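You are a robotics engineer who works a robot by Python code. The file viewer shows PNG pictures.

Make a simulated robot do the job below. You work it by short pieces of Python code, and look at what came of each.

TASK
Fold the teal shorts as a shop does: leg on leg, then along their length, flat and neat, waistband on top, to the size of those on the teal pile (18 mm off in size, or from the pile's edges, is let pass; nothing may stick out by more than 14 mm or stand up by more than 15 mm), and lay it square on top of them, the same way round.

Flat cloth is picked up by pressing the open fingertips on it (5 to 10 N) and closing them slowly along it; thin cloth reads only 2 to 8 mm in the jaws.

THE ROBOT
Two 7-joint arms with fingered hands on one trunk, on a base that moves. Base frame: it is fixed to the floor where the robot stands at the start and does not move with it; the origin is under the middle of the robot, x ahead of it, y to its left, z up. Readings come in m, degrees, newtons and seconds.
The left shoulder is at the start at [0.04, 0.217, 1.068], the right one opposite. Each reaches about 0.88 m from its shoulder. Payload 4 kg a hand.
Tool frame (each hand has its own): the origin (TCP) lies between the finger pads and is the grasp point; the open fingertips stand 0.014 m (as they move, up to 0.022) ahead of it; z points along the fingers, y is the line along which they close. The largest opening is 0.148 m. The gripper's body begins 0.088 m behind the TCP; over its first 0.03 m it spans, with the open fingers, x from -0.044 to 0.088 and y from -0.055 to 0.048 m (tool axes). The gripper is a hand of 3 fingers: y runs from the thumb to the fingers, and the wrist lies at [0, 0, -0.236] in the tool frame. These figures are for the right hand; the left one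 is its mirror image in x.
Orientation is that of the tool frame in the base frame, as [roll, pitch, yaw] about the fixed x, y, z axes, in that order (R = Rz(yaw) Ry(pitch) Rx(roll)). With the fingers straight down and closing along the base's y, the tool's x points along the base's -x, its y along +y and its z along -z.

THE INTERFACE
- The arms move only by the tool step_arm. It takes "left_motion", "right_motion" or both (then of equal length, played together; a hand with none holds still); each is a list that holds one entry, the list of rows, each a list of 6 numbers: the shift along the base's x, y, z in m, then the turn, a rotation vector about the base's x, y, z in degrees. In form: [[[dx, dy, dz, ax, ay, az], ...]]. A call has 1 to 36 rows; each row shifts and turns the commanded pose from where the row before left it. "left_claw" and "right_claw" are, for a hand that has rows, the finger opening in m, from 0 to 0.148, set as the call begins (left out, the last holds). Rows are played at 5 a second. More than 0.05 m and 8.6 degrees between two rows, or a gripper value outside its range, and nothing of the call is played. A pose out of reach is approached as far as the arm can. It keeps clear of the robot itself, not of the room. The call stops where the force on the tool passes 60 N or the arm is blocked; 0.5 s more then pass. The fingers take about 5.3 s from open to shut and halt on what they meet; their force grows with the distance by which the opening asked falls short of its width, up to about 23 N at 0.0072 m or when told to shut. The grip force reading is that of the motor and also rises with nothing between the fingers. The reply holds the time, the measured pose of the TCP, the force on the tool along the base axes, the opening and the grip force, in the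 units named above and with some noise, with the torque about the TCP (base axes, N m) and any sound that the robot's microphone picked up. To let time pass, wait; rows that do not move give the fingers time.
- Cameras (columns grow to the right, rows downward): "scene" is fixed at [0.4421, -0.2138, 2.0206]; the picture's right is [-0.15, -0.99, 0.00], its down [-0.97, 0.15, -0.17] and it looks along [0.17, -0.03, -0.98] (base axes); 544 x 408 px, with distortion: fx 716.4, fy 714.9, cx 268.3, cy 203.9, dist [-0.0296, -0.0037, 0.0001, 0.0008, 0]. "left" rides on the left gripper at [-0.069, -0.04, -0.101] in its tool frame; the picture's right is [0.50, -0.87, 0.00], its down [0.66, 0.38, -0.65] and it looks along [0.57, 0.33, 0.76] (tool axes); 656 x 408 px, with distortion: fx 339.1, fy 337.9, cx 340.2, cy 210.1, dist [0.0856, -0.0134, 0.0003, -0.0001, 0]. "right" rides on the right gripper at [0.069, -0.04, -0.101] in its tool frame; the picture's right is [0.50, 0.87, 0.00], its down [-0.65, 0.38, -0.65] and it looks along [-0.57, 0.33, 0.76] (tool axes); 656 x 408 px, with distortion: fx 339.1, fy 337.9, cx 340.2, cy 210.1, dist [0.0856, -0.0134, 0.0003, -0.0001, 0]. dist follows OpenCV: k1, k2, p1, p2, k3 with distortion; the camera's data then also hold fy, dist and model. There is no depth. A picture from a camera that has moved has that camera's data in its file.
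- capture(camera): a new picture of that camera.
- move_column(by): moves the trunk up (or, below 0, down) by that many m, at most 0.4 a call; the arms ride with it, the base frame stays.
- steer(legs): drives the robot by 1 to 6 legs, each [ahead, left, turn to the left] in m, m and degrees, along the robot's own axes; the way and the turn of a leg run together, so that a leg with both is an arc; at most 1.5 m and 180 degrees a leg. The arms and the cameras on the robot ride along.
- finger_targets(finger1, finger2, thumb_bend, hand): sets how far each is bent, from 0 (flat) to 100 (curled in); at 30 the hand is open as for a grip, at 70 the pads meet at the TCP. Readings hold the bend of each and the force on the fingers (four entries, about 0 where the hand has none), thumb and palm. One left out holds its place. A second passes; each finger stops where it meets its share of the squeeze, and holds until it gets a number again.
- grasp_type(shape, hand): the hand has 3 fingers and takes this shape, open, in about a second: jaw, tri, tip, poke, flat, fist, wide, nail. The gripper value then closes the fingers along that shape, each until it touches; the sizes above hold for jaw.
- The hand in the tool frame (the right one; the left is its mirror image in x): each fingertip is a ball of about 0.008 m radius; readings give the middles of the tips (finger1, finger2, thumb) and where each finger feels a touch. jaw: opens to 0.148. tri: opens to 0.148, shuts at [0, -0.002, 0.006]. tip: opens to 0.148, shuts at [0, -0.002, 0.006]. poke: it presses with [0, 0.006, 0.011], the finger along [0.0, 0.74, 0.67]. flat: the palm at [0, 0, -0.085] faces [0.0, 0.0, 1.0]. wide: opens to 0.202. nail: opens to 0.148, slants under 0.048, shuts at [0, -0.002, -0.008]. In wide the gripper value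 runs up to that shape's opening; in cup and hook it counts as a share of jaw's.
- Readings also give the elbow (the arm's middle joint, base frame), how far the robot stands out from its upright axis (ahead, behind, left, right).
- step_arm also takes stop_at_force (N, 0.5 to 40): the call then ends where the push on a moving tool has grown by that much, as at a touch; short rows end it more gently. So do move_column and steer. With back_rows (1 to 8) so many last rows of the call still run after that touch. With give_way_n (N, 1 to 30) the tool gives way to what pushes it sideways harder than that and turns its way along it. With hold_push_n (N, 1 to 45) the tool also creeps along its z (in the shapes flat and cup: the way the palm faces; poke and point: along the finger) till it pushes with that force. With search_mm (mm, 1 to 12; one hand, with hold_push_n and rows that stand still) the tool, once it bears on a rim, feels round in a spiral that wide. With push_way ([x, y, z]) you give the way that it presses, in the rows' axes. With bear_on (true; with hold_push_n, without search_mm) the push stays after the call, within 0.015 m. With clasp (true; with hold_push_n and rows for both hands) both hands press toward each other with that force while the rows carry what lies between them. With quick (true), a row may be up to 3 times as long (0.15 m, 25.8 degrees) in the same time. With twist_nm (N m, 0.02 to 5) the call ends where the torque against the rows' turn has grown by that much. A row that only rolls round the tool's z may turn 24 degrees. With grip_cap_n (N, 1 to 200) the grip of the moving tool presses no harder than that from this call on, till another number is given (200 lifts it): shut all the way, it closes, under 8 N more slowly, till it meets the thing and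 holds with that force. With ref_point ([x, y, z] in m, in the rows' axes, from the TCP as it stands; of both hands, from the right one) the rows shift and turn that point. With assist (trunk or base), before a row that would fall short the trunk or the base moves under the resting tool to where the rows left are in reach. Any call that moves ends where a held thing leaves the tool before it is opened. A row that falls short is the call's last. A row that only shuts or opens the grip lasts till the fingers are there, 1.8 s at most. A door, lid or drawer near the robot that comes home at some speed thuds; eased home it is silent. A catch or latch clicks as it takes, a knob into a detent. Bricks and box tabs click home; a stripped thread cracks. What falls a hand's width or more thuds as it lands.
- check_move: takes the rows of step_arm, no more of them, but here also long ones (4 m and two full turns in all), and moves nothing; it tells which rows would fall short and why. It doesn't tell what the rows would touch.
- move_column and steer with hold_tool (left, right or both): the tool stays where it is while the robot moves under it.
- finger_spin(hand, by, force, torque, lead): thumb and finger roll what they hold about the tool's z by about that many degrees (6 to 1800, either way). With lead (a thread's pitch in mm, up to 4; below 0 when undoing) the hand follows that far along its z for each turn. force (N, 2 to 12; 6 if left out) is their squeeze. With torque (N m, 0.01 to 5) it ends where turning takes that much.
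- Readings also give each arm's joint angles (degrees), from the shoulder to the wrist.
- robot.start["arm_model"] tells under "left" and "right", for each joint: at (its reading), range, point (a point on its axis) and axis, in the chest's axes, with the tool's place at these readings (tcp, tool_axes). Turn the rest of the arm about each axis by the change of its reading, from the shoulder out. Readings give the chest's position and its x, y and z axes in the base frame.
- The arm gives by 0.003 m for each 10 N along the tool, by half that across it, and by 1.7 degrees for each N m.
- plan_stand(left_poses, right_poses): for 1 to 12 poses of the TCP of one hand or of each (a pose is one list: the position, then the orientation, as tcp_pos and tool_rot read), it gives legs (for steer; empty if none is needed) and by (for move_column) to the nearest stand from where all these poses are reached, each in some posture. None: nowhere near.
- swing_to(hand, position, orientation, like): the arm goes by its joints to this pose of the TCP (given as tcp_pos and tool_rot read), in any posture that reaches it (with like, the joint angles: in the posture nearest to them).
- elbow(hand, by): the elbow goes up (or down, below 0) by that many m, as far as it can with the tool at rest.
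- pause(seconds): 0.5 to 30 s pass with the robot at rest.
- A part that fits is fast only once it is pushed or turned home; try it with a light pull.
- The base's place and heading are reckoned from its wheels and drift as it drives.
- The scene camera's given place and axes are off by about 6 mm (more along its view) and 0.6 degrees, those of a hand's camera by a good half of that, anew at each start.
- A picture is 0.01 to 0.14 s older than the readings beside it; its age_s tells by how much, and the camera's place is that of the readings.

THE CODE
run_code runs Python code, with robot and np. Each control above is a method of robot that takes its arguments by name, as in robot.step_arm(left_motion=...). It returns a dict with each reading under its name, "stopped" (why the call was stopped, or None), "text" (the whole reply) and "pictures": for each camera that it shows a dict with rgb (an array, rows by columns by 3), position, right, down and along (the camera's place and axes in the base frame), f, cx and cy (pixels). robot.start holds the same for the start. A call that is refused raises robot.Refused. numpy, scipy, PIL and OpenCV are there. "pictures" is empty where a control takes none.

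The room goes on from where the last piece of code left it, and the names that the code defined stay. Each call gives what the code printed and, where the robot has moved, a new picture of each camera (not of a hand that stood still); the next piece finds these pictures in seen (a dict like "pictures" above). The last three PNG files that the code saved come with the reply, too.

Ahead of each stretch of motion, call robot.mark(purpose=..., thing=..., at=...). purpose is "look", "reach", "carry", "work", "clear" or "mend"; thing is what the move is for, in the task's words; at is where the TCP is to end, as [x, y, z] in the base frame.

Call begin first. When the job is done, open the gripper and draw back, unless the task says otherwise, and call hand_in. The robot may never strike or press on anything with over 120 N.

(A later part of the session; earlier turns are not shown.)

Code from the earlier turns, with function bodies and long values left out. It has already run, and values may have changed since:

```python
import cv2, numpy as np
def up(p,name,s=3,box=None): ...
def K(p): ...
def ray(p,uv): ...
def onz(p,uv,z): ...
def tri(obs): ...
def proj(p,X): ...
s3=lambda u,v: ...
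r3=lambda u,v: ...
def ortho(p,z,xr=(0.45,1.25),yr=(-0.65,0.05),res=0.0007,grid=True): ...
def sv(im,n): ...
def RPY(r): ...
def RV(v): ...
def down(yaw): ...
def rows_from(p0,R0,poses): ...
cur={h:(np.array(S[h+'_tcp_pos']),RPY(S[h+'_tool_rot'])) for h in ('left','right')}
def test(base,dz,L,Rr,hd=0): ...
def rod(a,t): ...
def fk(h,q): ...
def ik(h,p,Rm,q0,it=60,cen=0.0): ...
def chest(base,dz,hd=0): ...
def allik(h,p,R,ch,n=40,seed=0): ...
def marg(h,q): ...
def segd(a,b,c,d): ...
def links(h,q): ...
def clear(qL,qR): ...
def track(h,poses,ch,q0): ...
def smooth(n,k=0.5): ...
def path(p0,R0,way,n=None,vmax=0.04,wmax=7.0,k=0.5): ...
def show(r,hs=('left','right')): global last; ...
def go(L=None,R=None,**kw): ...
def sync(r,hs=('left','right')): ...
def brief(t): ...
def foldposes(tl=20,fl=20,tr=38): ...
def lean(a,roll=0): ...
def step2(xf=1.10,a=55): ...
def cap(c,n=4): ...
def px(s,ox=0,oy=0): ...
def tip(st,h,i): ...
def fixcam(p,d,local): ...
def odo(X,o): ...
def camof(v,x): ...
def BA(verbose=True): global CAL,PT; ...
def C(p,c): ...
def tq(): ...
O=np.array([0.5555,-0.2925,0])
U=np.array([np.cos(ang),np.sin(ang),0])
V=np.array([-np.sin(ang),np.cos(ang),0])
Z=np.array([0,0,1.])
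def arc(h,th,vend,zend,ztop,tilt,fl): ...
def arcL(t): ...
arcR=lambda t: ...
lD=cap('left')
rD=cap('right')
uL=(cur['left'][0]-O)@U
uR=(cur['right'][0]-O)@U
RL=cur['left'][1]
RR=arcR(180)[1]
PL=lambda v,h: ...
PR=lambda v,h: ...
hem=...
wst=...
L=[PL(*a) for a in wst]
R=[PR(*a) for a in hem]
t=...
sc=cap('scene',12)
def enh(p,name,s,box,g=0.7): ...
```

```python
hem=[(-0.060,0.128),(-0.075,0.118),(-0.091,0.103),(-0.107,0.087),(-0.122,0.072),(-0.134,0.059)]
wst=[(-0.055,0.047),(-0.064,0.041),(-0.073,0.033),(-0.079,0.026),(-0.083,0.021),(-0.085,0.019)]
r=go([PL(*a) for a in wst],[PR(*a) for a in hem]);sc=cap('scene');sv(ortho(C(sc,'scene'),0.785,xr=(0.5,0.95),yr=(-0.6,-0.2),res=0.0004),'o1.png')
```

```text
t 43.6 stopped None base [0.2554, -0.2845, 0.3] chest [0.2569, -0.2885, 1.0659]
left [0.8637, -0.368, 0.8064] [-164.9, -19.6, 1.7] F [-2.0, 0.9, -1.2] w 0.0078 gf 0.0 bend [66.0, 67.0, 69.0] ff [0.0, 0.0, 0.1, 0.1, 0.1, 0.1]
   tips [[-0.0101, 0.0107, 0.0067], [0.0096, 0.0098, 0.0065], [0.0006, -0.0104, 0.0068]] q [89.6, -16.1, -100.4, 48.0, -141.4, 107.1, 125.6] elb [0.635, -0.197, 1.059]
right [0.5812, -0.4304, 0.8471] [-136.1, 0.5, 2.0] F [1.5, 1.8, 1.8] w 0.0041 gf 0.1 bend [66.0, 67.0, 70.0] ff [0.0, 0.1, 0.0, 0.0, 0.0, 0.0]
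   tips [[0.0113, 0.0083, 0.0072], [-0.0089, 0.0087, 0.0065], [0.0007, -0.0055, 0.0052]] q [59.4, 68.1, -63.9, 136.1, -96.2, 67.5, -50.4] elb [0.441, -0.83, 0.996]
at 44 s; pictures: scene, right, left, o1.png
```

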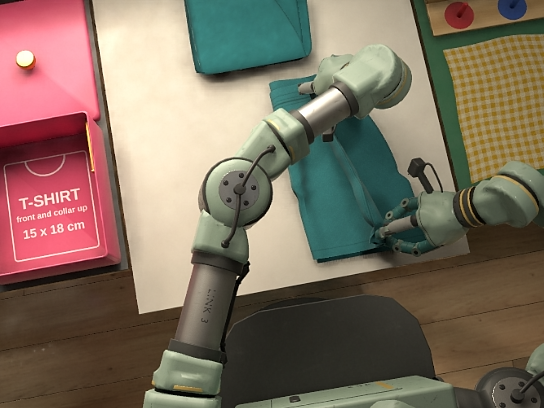

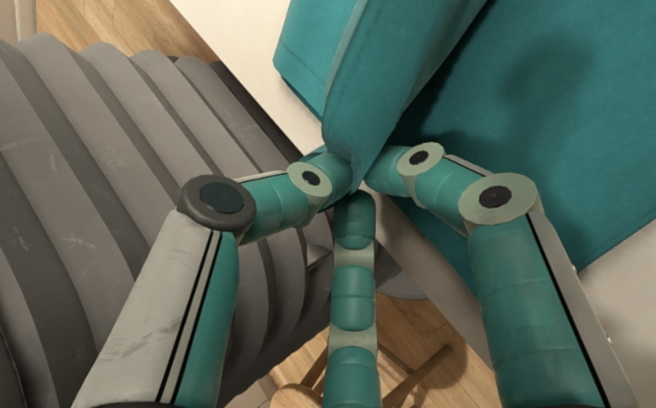

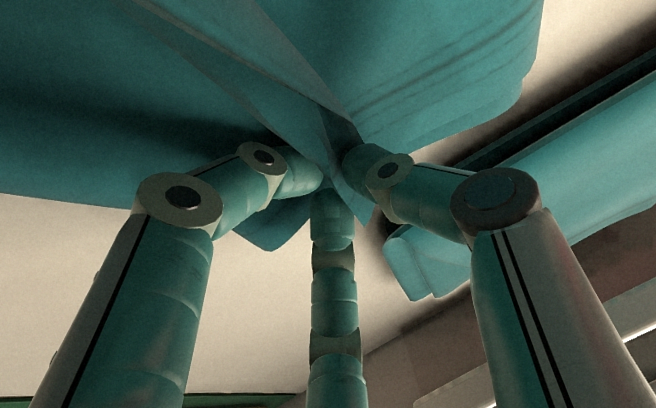

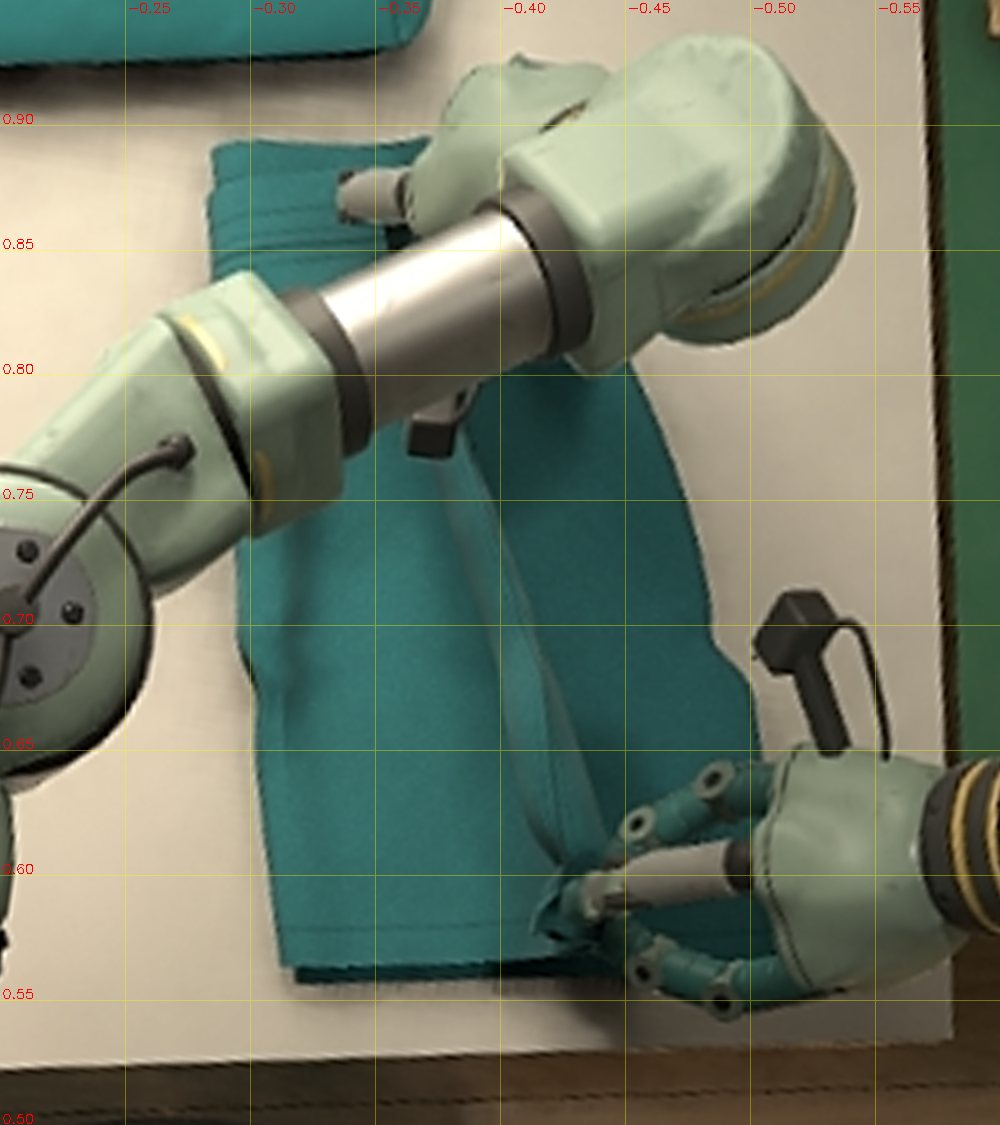

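```python
hem=[(-0.144,0.052),(-0.156,0.040),(-0.167,0.029),(-0.175,0.020),(-0.179,0.016)]
wst=[(-0.086,0.019),(-0.087,0.018),(-0.088,0.017),(-0.089,0.016),(-0.090,0.016)]
sh=lambda P,d:(P[0]+d*U,P[1])
robot.mark(purpose='work',thing='teal shorts, fold leg on leg',at=list(map(float,PR(-0.179,0.016)[0])))
r=go([sh(PL(*a),-0.0004*(i+1)) for i,a in enumerate(wst)],[sh(PR(*a),-0.0006*(i+1)) for i,a in enumerate(hem)]);sc=cap('scene');sv(ortho(C(sc,'scene'),0.785,xr=(0.5,0.95),yr=(-0.6,-0.2),res=0.0004),'o1.png')
```

```text
t 44.9 stopped None base [0.2554, -0.2845, 0.3] chest [0.2568, -0.2886, 1.0659]
left [0.8618, -0.3727, 0.8037] [-164.9, -19.5, 1.8] F [-3.0, 0.2, -0.1] w 0.0078 gf 0.0 bend [66.0, 66.0, 69.0] ff [0.0, 0.0, 0.0, 0.0, 0.0, 0.0]
   tips [[-0.0101, 0.0107, 0.0067], [0.0096, 0.0098, 0.0065], [0.0006, -0.0104, 0.0068]] q [89.2, -16.9, -100.5, 47.1, -141.5, 107.0, 125.7] elb [0.633, -0.201, 1.057]
right [0.5804, -0.4746, 0.8041] [-136.1, 0.4, 2.0] F [3.4, 3.1, 1.5] w 0.0041 gf 0.0 bend [66.0, 67.0, 70.0] ff [0.1, 0.0, 0.0, 0.1, 0.0, 0.0]
   tips [[0.0113, 0.0083, 0.0072], [-0.0089, 0.0087, 0.0065], [0.0007, -0.0055, 0.0052]] q [52.0, 74.5, -65.7, 131.0, -91.4, 62.9, -64.9] elb [0.401, -0.846, 1.0]
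at 45 s; pictures: scene, right, left, o1.png
```

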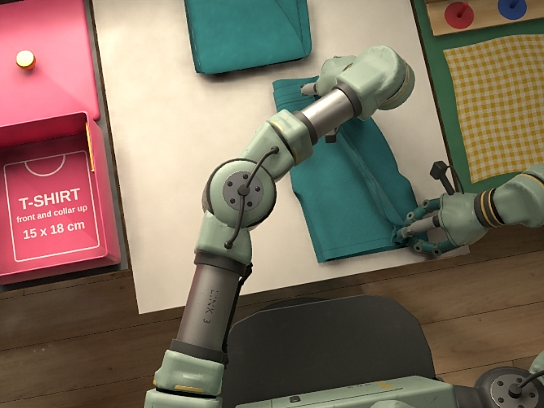

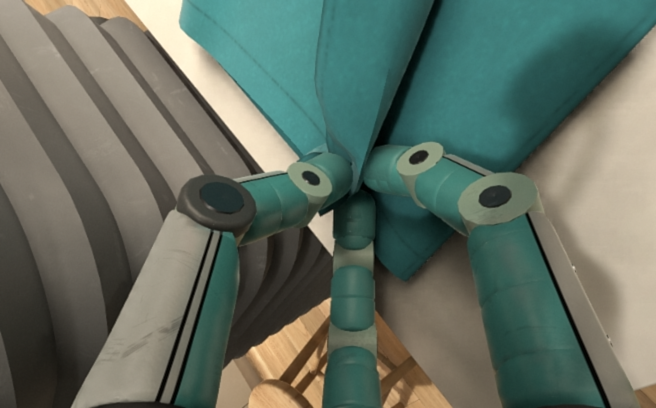

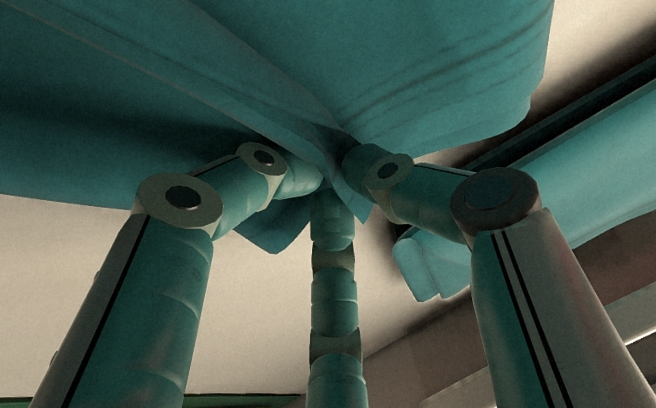

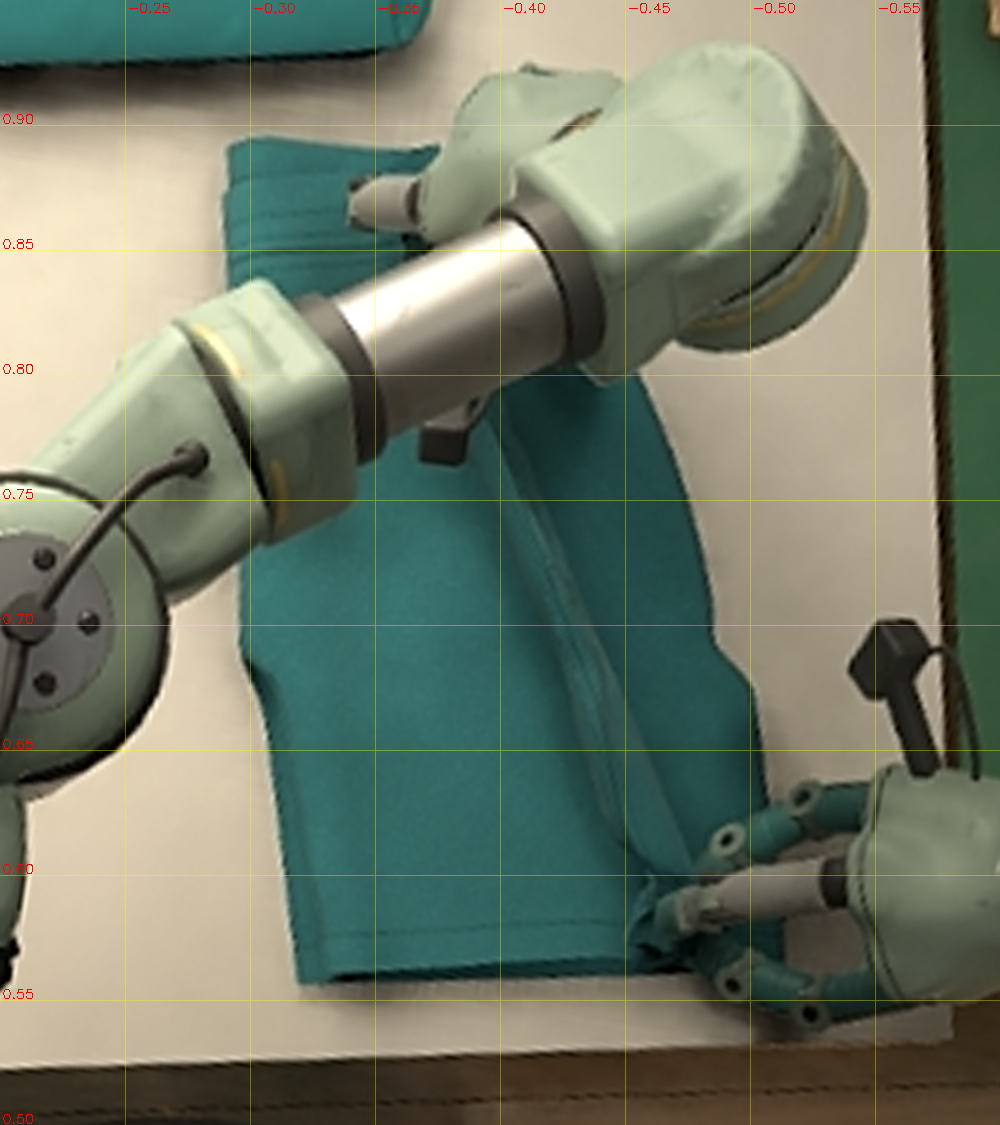

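```python
pl,pr=cur['left'][0],cur['right'][0]
dl=[(0,0.001),(0,0.002),(0,0.003),(0,0.004),(-0.003,0.005),(-0.008,0.006),(-0.013,0.008)]
dr=[(0,0.001),(0,0.003),(0,0.005),(0,0.006),(-0.005,0.007),(-0.014,0.008),(-0.025,0.009)]
L=[(pl+a*V+b*Z,cur['left'][1]) for a,b in dl];R=[(pr+a*V+b*Z,cur['right'][1]) for a,b in dr]
t=robot.check_move(left_motion=[rows_from(*cur['left'],L)],right_motion=[rows_from(*cur['right'],R)])['text'];print(brief(t))
if 'every row' in t:
    robot.mark(purpose='clear',thing='teal shorts, let the folded leg go',at=list(map(float,R[-1][0])))
    r=go(L,R,left_claw=0.035,right_claw=0.035);sc=cap('scene');sv(ortho(C(sc,'scene'),0.785,xr=(0.5,0.95),yr=(-0.6,-0.2),res=0.0004),'o1.png')
```

```text
every row is in reach
t 47.3 stopped None base [0.2554, -0.2845, 0.3] chest [0.2568, -0.2889, 1.0659]
left [0.8624, -0.3861, 0.8112] [-164.9, -19.6, 1.7] F [-1.4, 1.1, -0.8] w 0.0189 gf 0.7 bend [67.0, 67.0, 64.0] ff [0.1, 0.0, 0.0, 0.1, 0.0, 0.0]
   tips [[-0.0118, 0.0073, 0.0051], [0.0124, 0.0065, 0.0051], [0.0, -0.0182, 0.0062]] q [89.7, -19.8, -100.4, 42.4, -140.8, 107.0, 123.7] elb [0.626, -0.219, 1.06]
right [0.5808, -0.5001, 0.813] [-136.1, 0.5, 2.0] F [1.1, 2.2, 1.3] w 0.0352 gf 0.0 bend [60.0, 60.0, 61.0] ff [0.1, 0.0, 0.0, 0.0, 0.1, 0.0]
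   tips [[0.0234, 0.0131, 0.0064], [-0.0218, 0.0127, 0.0055], [-0.0002, -0.0262, 0.0062]] q [52.0, 78.1, -64.4, 129.0, -86.5, 65.1, -71.6] elb [0.384, -0.854, 1.014]
at 47 s; pictures: scene, right, left, o1.png
```

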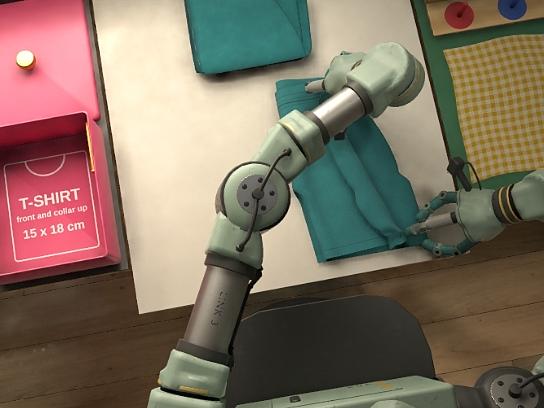

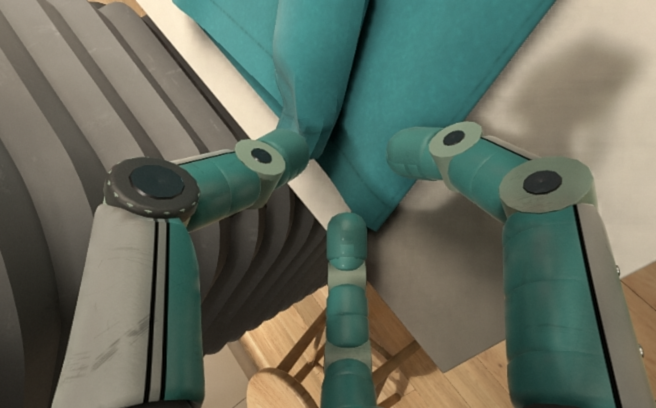

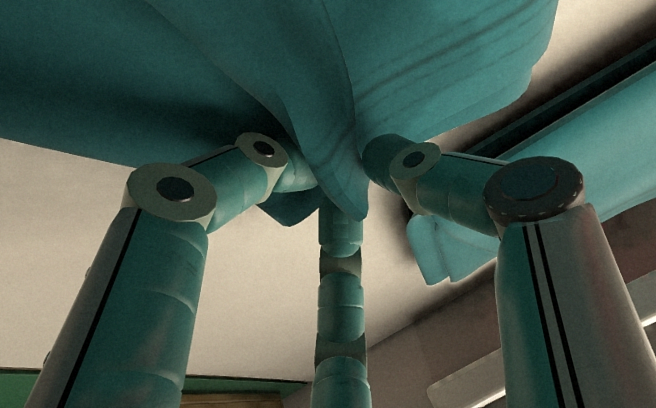

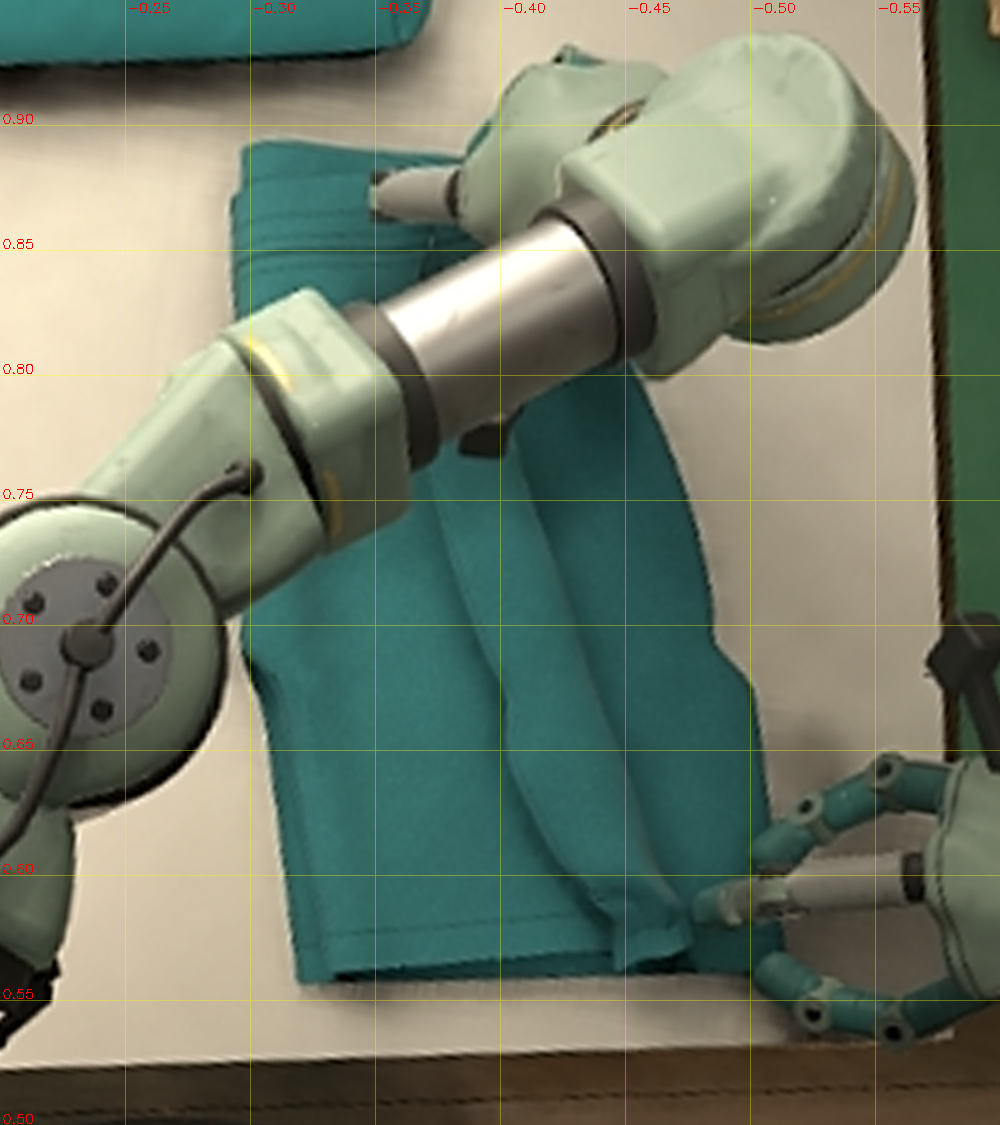

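```python
print(last['text'])
c=robot.capture(camera='left');print({k:v for k,v in c.items() if k!='pictures'})
enh(cap('left'),'a.png',3,(100,0,600,300));enh(cap('right'),'b.png',3,(130,0,600,300))
```

```text
time_s: 47.3
left_tcp_pos: [0.8624, -0.3861, 0.8112]
left_tool_rot: [-164.9, -19.6, 1.7]
left_force: [-1.4, 1.1, -0.8]
left_wrist_torque: [-0.19, -0.24, -0.13]
left_grip_width: 0.0189
left_finger_force: 0.7
left_shape: jaw
left_bend: [67.0, 67.0, 64.0]
left_finger forces: [0.1, 0.0, 0.0, 0.1, 0.0, 0.0]
left_fingertips: [[-0.0118, 0.0073, 0.0051], [0.0124, 0.0065, 0.0051], [0.0, -0.0182, 0.0062]]
left_joint angles: [89.7, -19.8, -100.4, 42.4, -140.8, 107.0, 123.7]
left_elbow: [0.626, -0.219, 1.06]
right_tcp_pos: [0.5808, -0.5001, 0.813]
right_tool_rot: [-136.1, 0.5, 2.0]
right_force: [1.1, 2.2, 1.3]
right_wrist_torque: [-0.44, 0.13, 0.15]
right_grip_width: 0.0352
right_finger_force: 0.0
right_shape: jaw
right_bend: [60.0, 60.0, 61.0]
right_finger forces: [0.1, 0.0, 0.0, 0.0, 0.1, 0.0]
right_fingertips: [[0.0234, 0.0131, 0.0064], [-0.0218, 0.0127, 0.0055], [-0.0002, -0.0262, 0.0062]]
right_joint angles: [52.0, 78.1, -64.4, 129.0, -86.5, 65.1, -71.6]
right_elbow: [0.384, -0.854, 1.014]
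left joints allow a turn about the tool's z of: [300.0, -50.0]
right joints allow a turn about the tool's z of: [240.0, -100.0]
trunk travel left (down, up): [-0.237, 0.269]
robot x, y, heading: [0.2554, -0.2845, 0.3]
stands out: [0.65, 0.28, 0.28, 0.64]
chest position: [0.2568, -0.2889, 1.0659]
chest axes: [[1.0, 0.0058, -0.004], [-0.0058, 1.0, 0.0027], [0.004, -0.0027, 1.0]]
{'stopped': None, 'text': 'taken', 'taken': ''}
at 47 s; pictures: a.png, b.png
```

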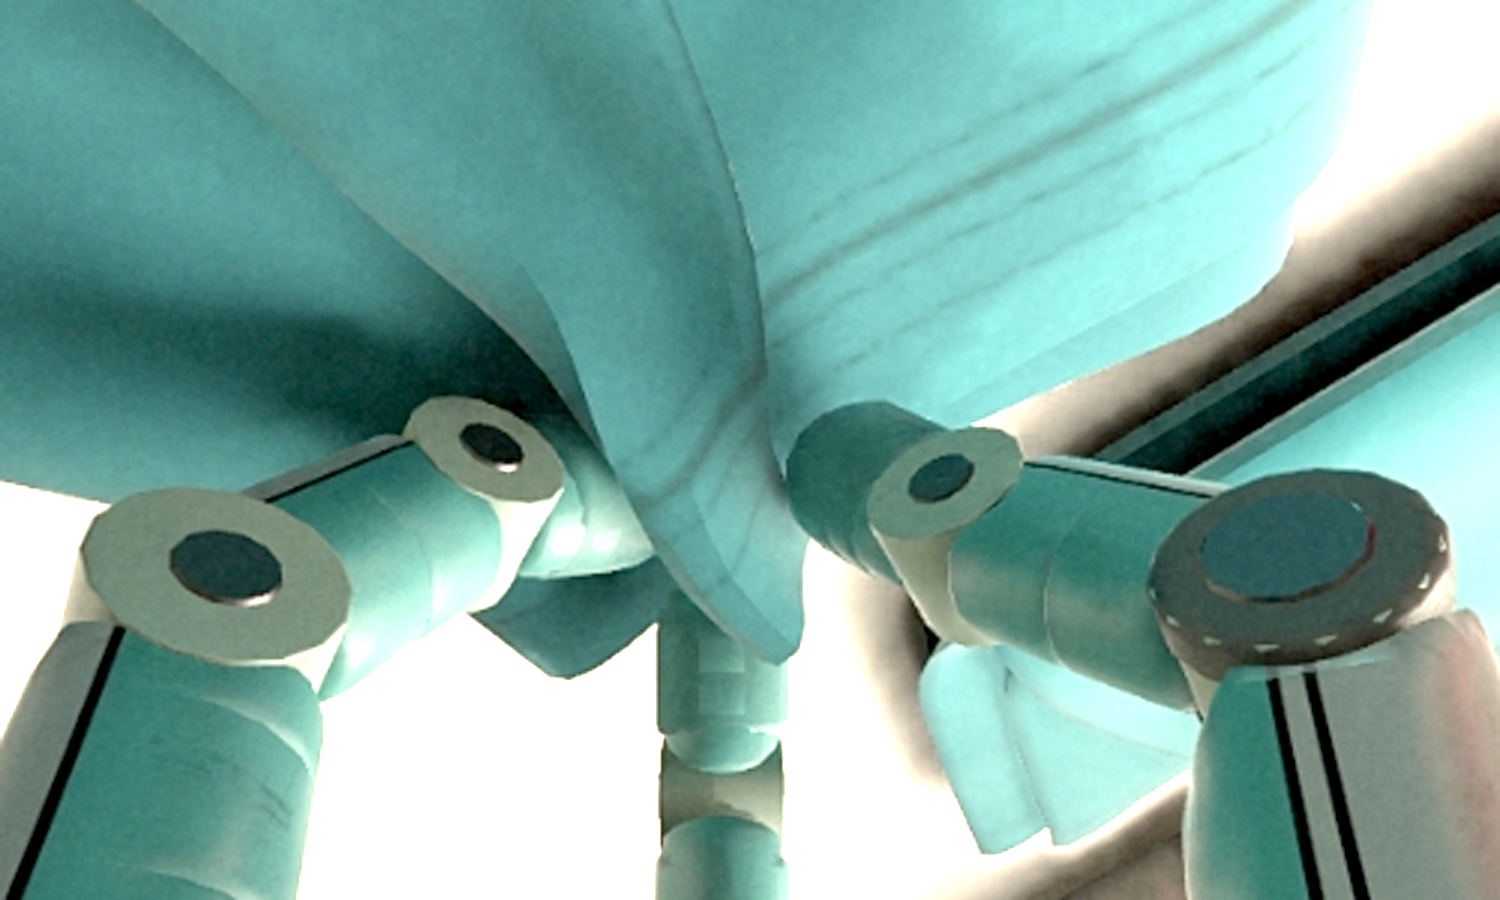

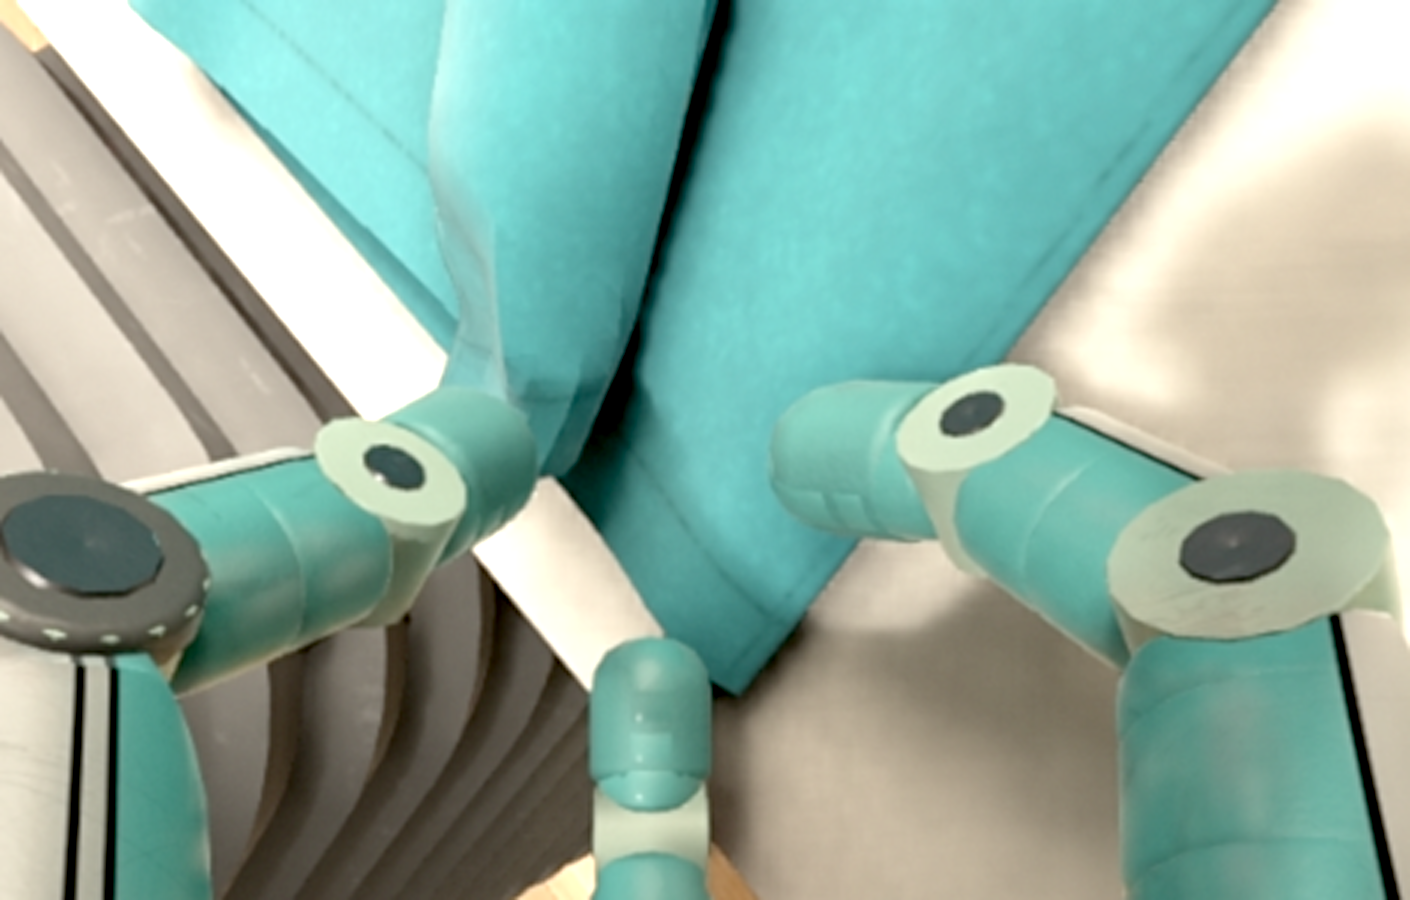

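```python
p0,R0=cur['left']
L=[(p0+np.array([0,-0.001,0.002]),R0),(p0+np.array([0,-0.002,0.004]),R0),(p0+np.array([0,-0.003,0.008]),R0),(p0+np.array([0,-0.004,0.015]),R0)]
L+=path(*L[-1],[(p0+np.array([-0.003,0.002,0.055]),R0),([0.80,-0.27,0.93],RV([0,-10,0])*down(-40)),([0.76,-0.17,0.93],down(-88))],k=0.3)
t=robot.check_move(left_motion=[rows_from(*cur['left'],L)])['text'];print(len(L),brief(t))
if 'every row' in t:
    robot.mark(purpose='clear',thing='teal shorts, let the waistband go',at=[0.76,-0.17,0.93])
    r=go(L=L,left_claw=0.06);sc=cap('scene');sv(ortho(C(sc,'scene'),0.787,xr=(0.5,0.95),yr=(-0.6,-0.2),res=0.0004),'o1.png')
```

```text
21 every row is in reach
t 52.0 stopped None base [0.2554, -0.2845, 0.3] chest [0.2566, -0.2871, 1.0659]
left [0.7596, -0.1699, 0.9253] [179.8, 0.0, -87.9] F [0.4, 0.1, -0.6] w 0.0599 gf 0.0 bend [54.0, 54.0, 54.0] ff [0.0, 0.0, 0.1, 0.0, 0.0, 0.1]
   tips [[-0.0329, 0.0195, 0.0064], [0.0331, 0.0193, 0.0069], [0.0002, -0.0382, 0.0056]] q [107.0, 27.2, -97.9, 94.5, -109.4, 107.7, 33.5] elb [0.615, 0.073, 1.162]
at 52 s; pictures: scene, left, o1.png
```

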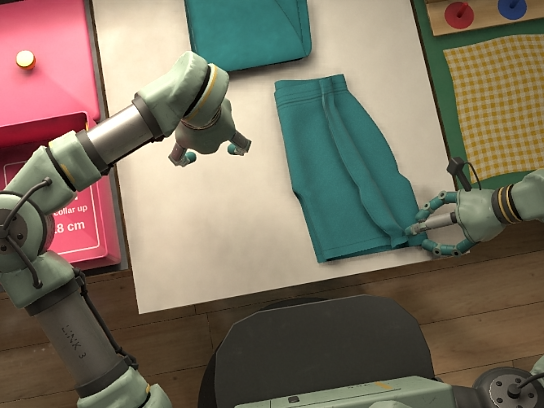

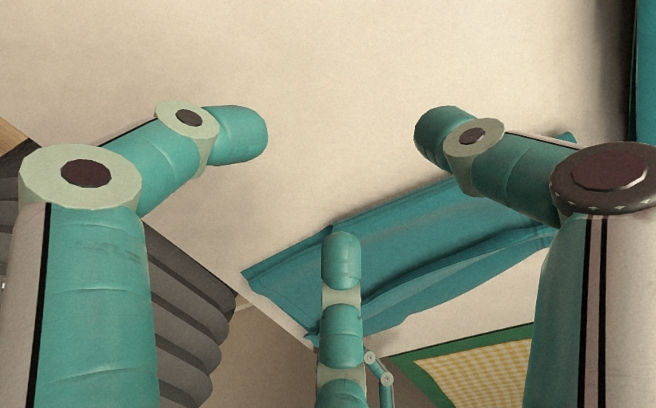

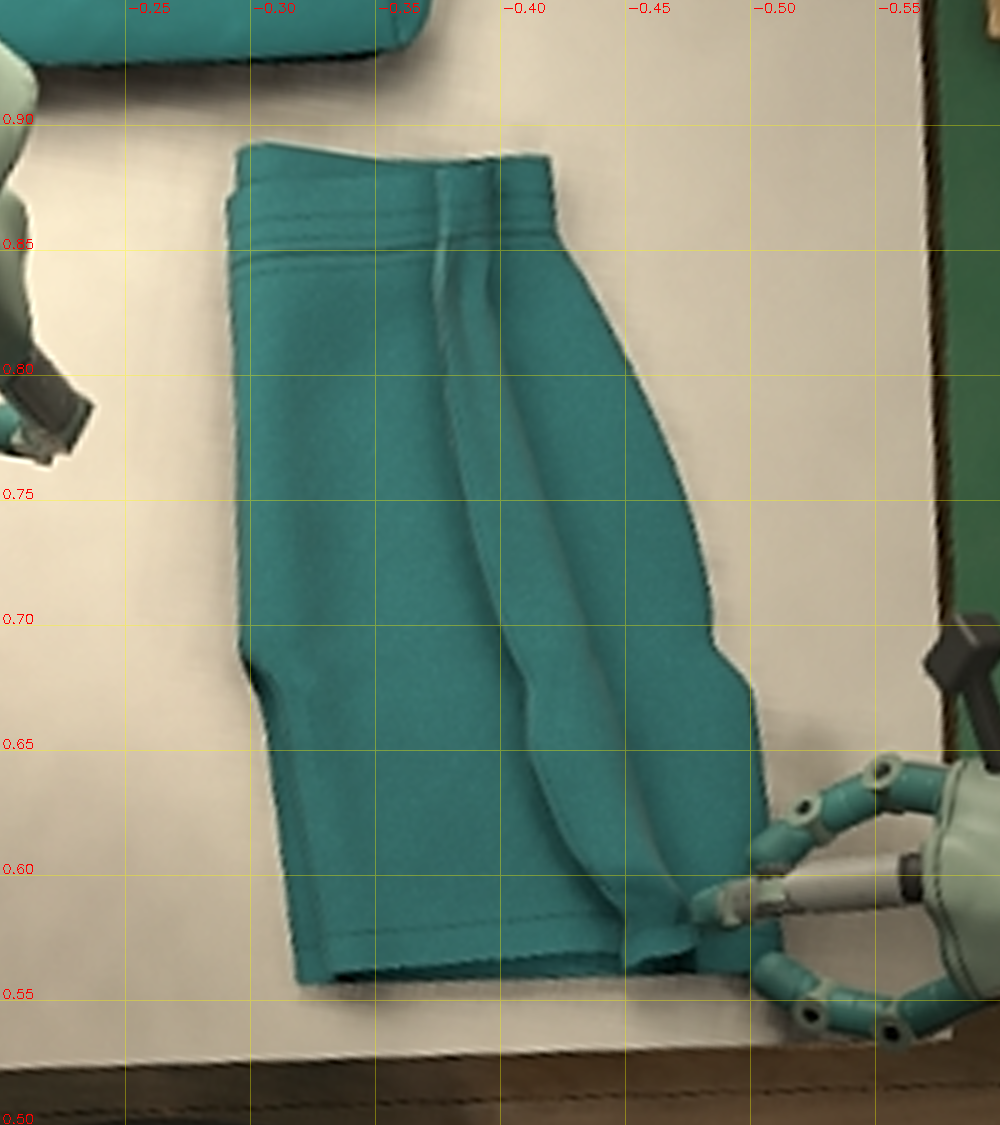

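```python
lE=cap('left',6);scE=cap('scene',8);rE=cap('right',4)
enh(lE,'a.png',4.5,(220,100,590,380));enh(scE,'b.png',6,(255,60,445,280));enh(rE,'c.png',3,(130,0,600,300))
```

```text
at 52 s; pictures: a.png, b.png, c.png
```

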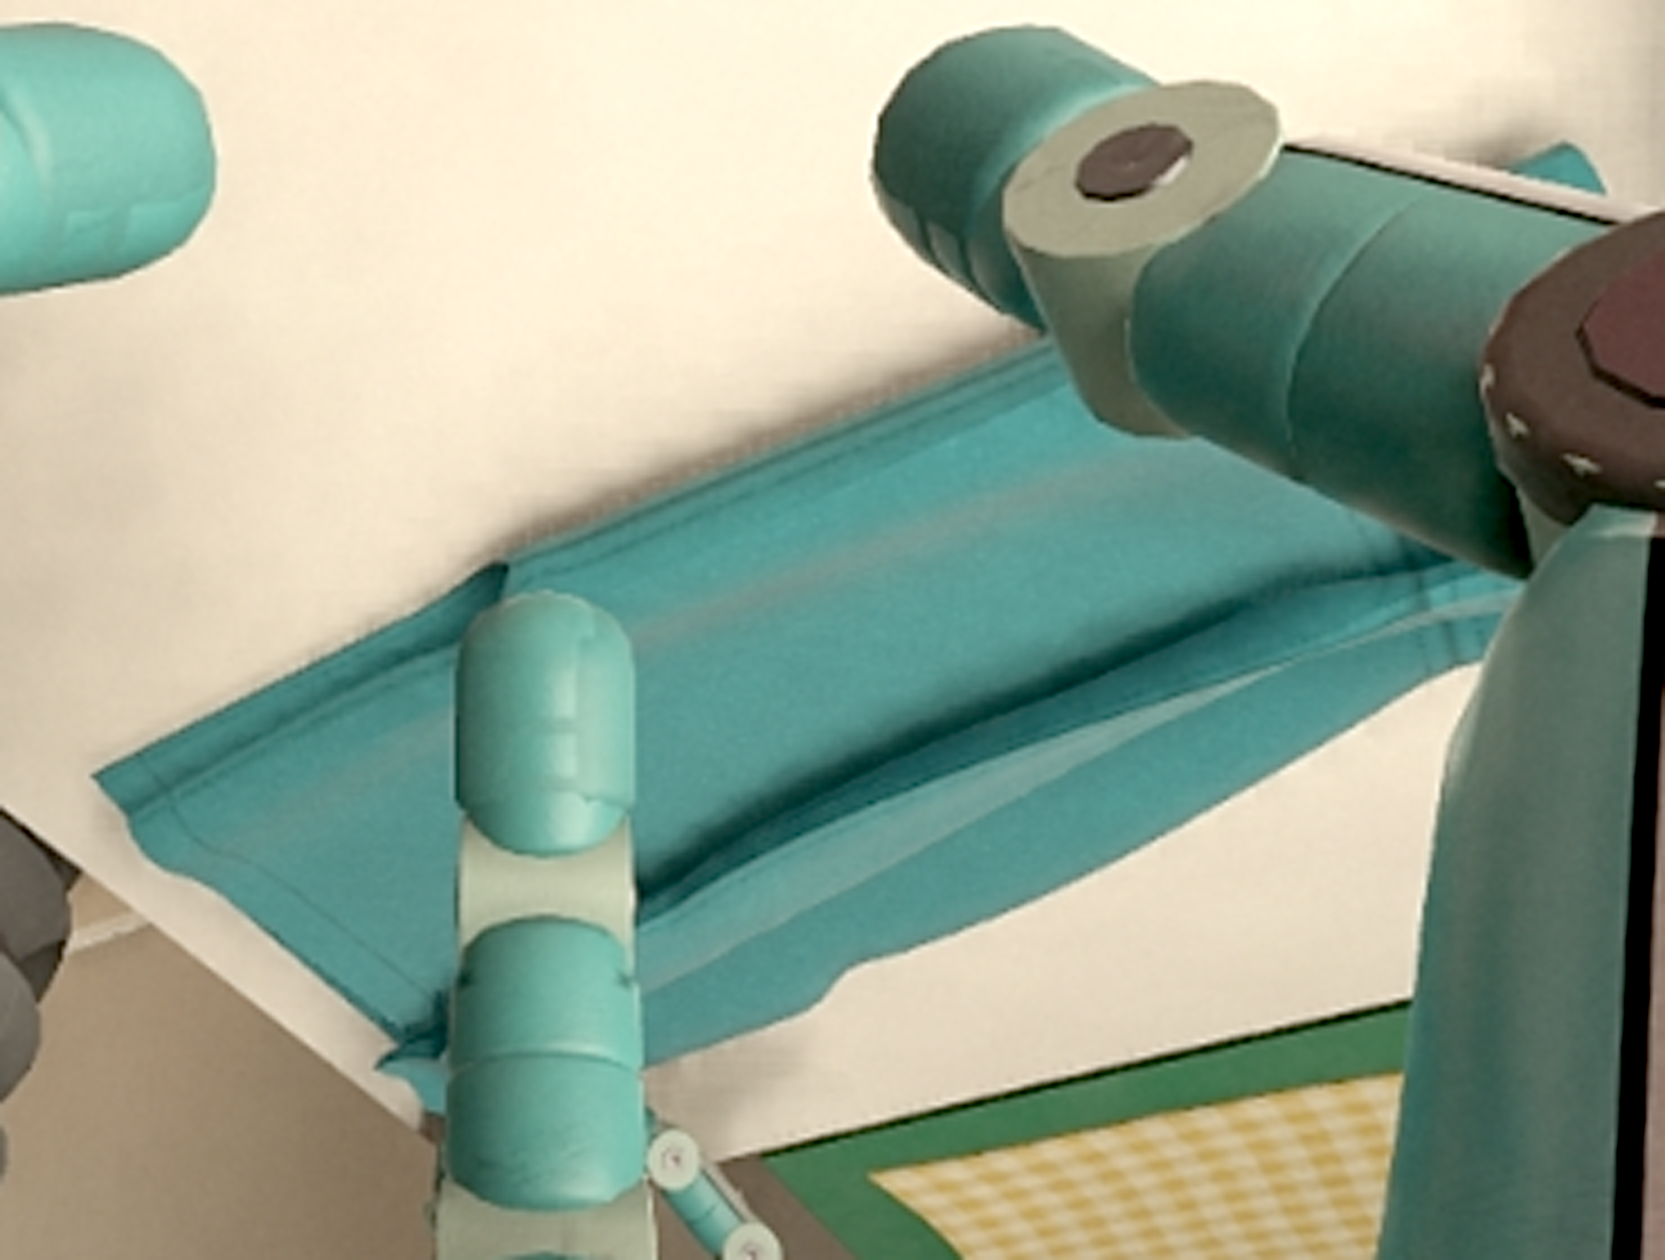

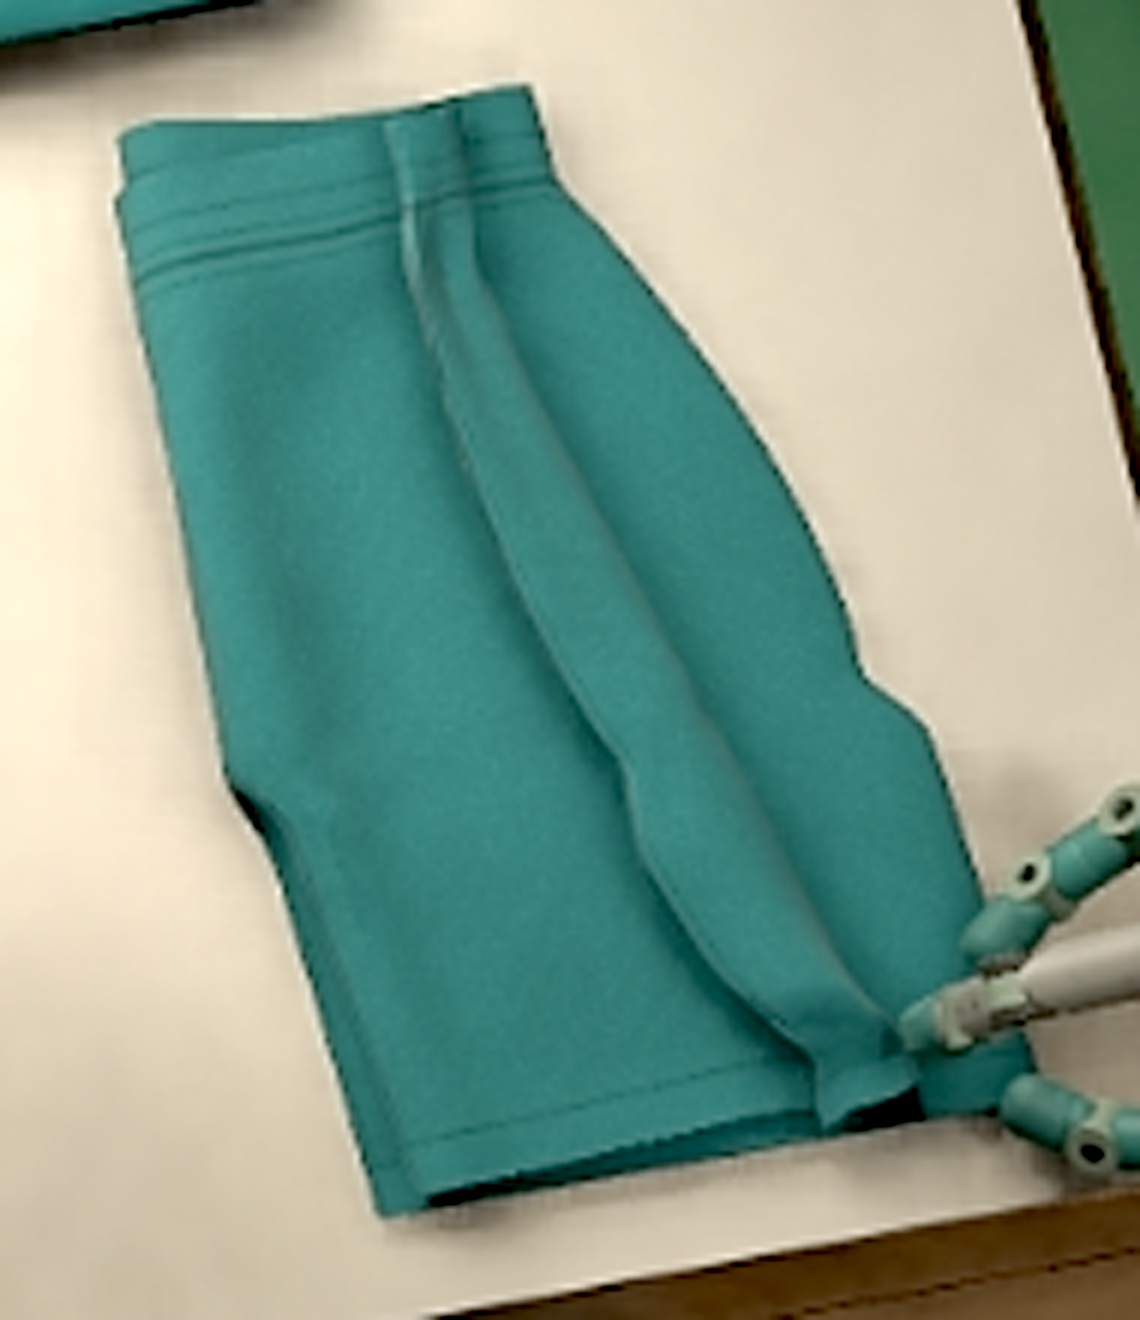

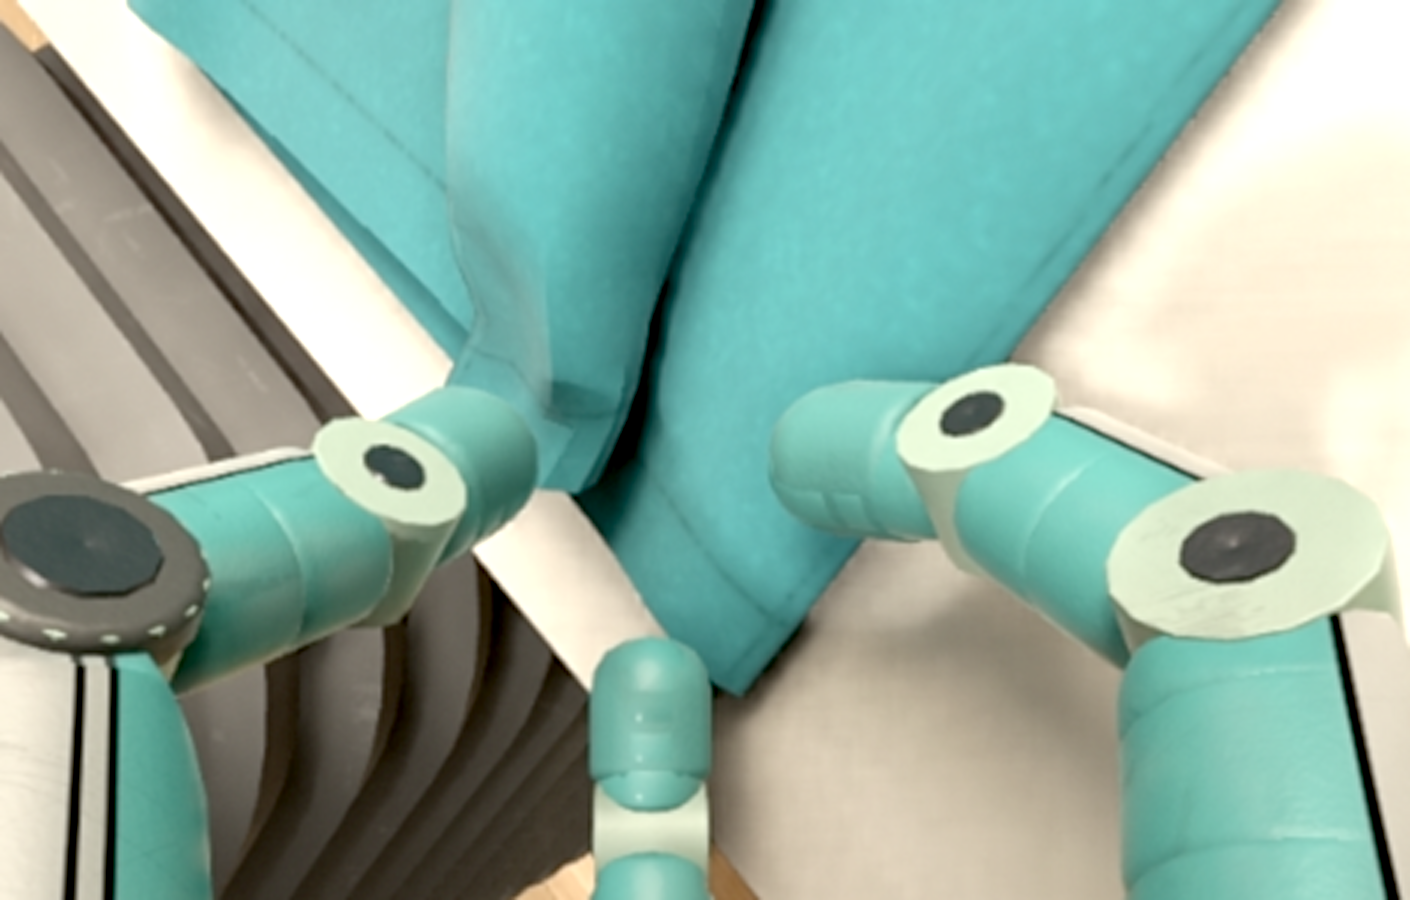

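```python
im=cv2.imread('a.png')[...,::-1].copy();cs=C(scE,'scene');cl=C(lE,'left');s6=px(6,255,60)
for uv in [(405,230),(440,390),(480,505),(545,650),(622,765),(645,870),(730,985)]:
    for z,col in [(0.785,(255,0,0)),(0.79,(255,128,0)),(0.795,(255,255,0)),(0.80,(255,255,255)),(0.805,(0,0,255)),(0.81,(255,0,255))]:
        P=onz(cs,s6(*uv),z);q=proj(cl,P)[0];cv2.circle(im,(int((q[0]-220+.5)*4.5),int((q[1]-100+.5)*4.5)),4,col,-1)
    print(uv,onz(cs,s6(*uv),0.797))
for uv in [(505,330),(600,515),(690,680),(780,850)]:
    for z,col in [(0.785,(255,0,0)),(0.79,(255,128,0)),(0.795,(255,255,0)),(0.80,(255,255,255)),(0.805,(0,0,255)),(0.81,(255,0,255))]:
        P=onz(cs,s6(*uv),z);q=proj(cl,P)[0];cv2.circle(im,(int((q[0]-220+.5)*4.5),int((q[1]-100+.5)*4.5)),5,col,1)
    print('fold',uv,onz(cs,s6(*uv),0.795))
sv(im[450:1150,550:1650],'a2.png')
```

```text
(405, 230) [ 0.8444 -0.3737  0.797 ]
(440, 390) [ 0.7941 -0.3758  0.797 ]
(480, 505) [ 0.7578 -0.3815  0.797 ]
(545, 650) [ 0.7118 -0.3928  0.797 ]
(622, 765) [ 0.6747 -0.409   0.797 ]
(645, 870) [ 0.6433 -0.4102  0.797 ]
(730, 985) [ 0.6065 -0.4284  0.797 ]
fold (505, 330) [ 0.81   -0.3981  0.795 ]
fold (600, 515) [ 0.75  -0.416  0.795]
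fold (690, 680) [ 0.6971 -0.4333  0.795 ]
fold (780, 850) [ 0.6435 -0.45    0.795 ]
at 52 s; pictures: a2.png
```

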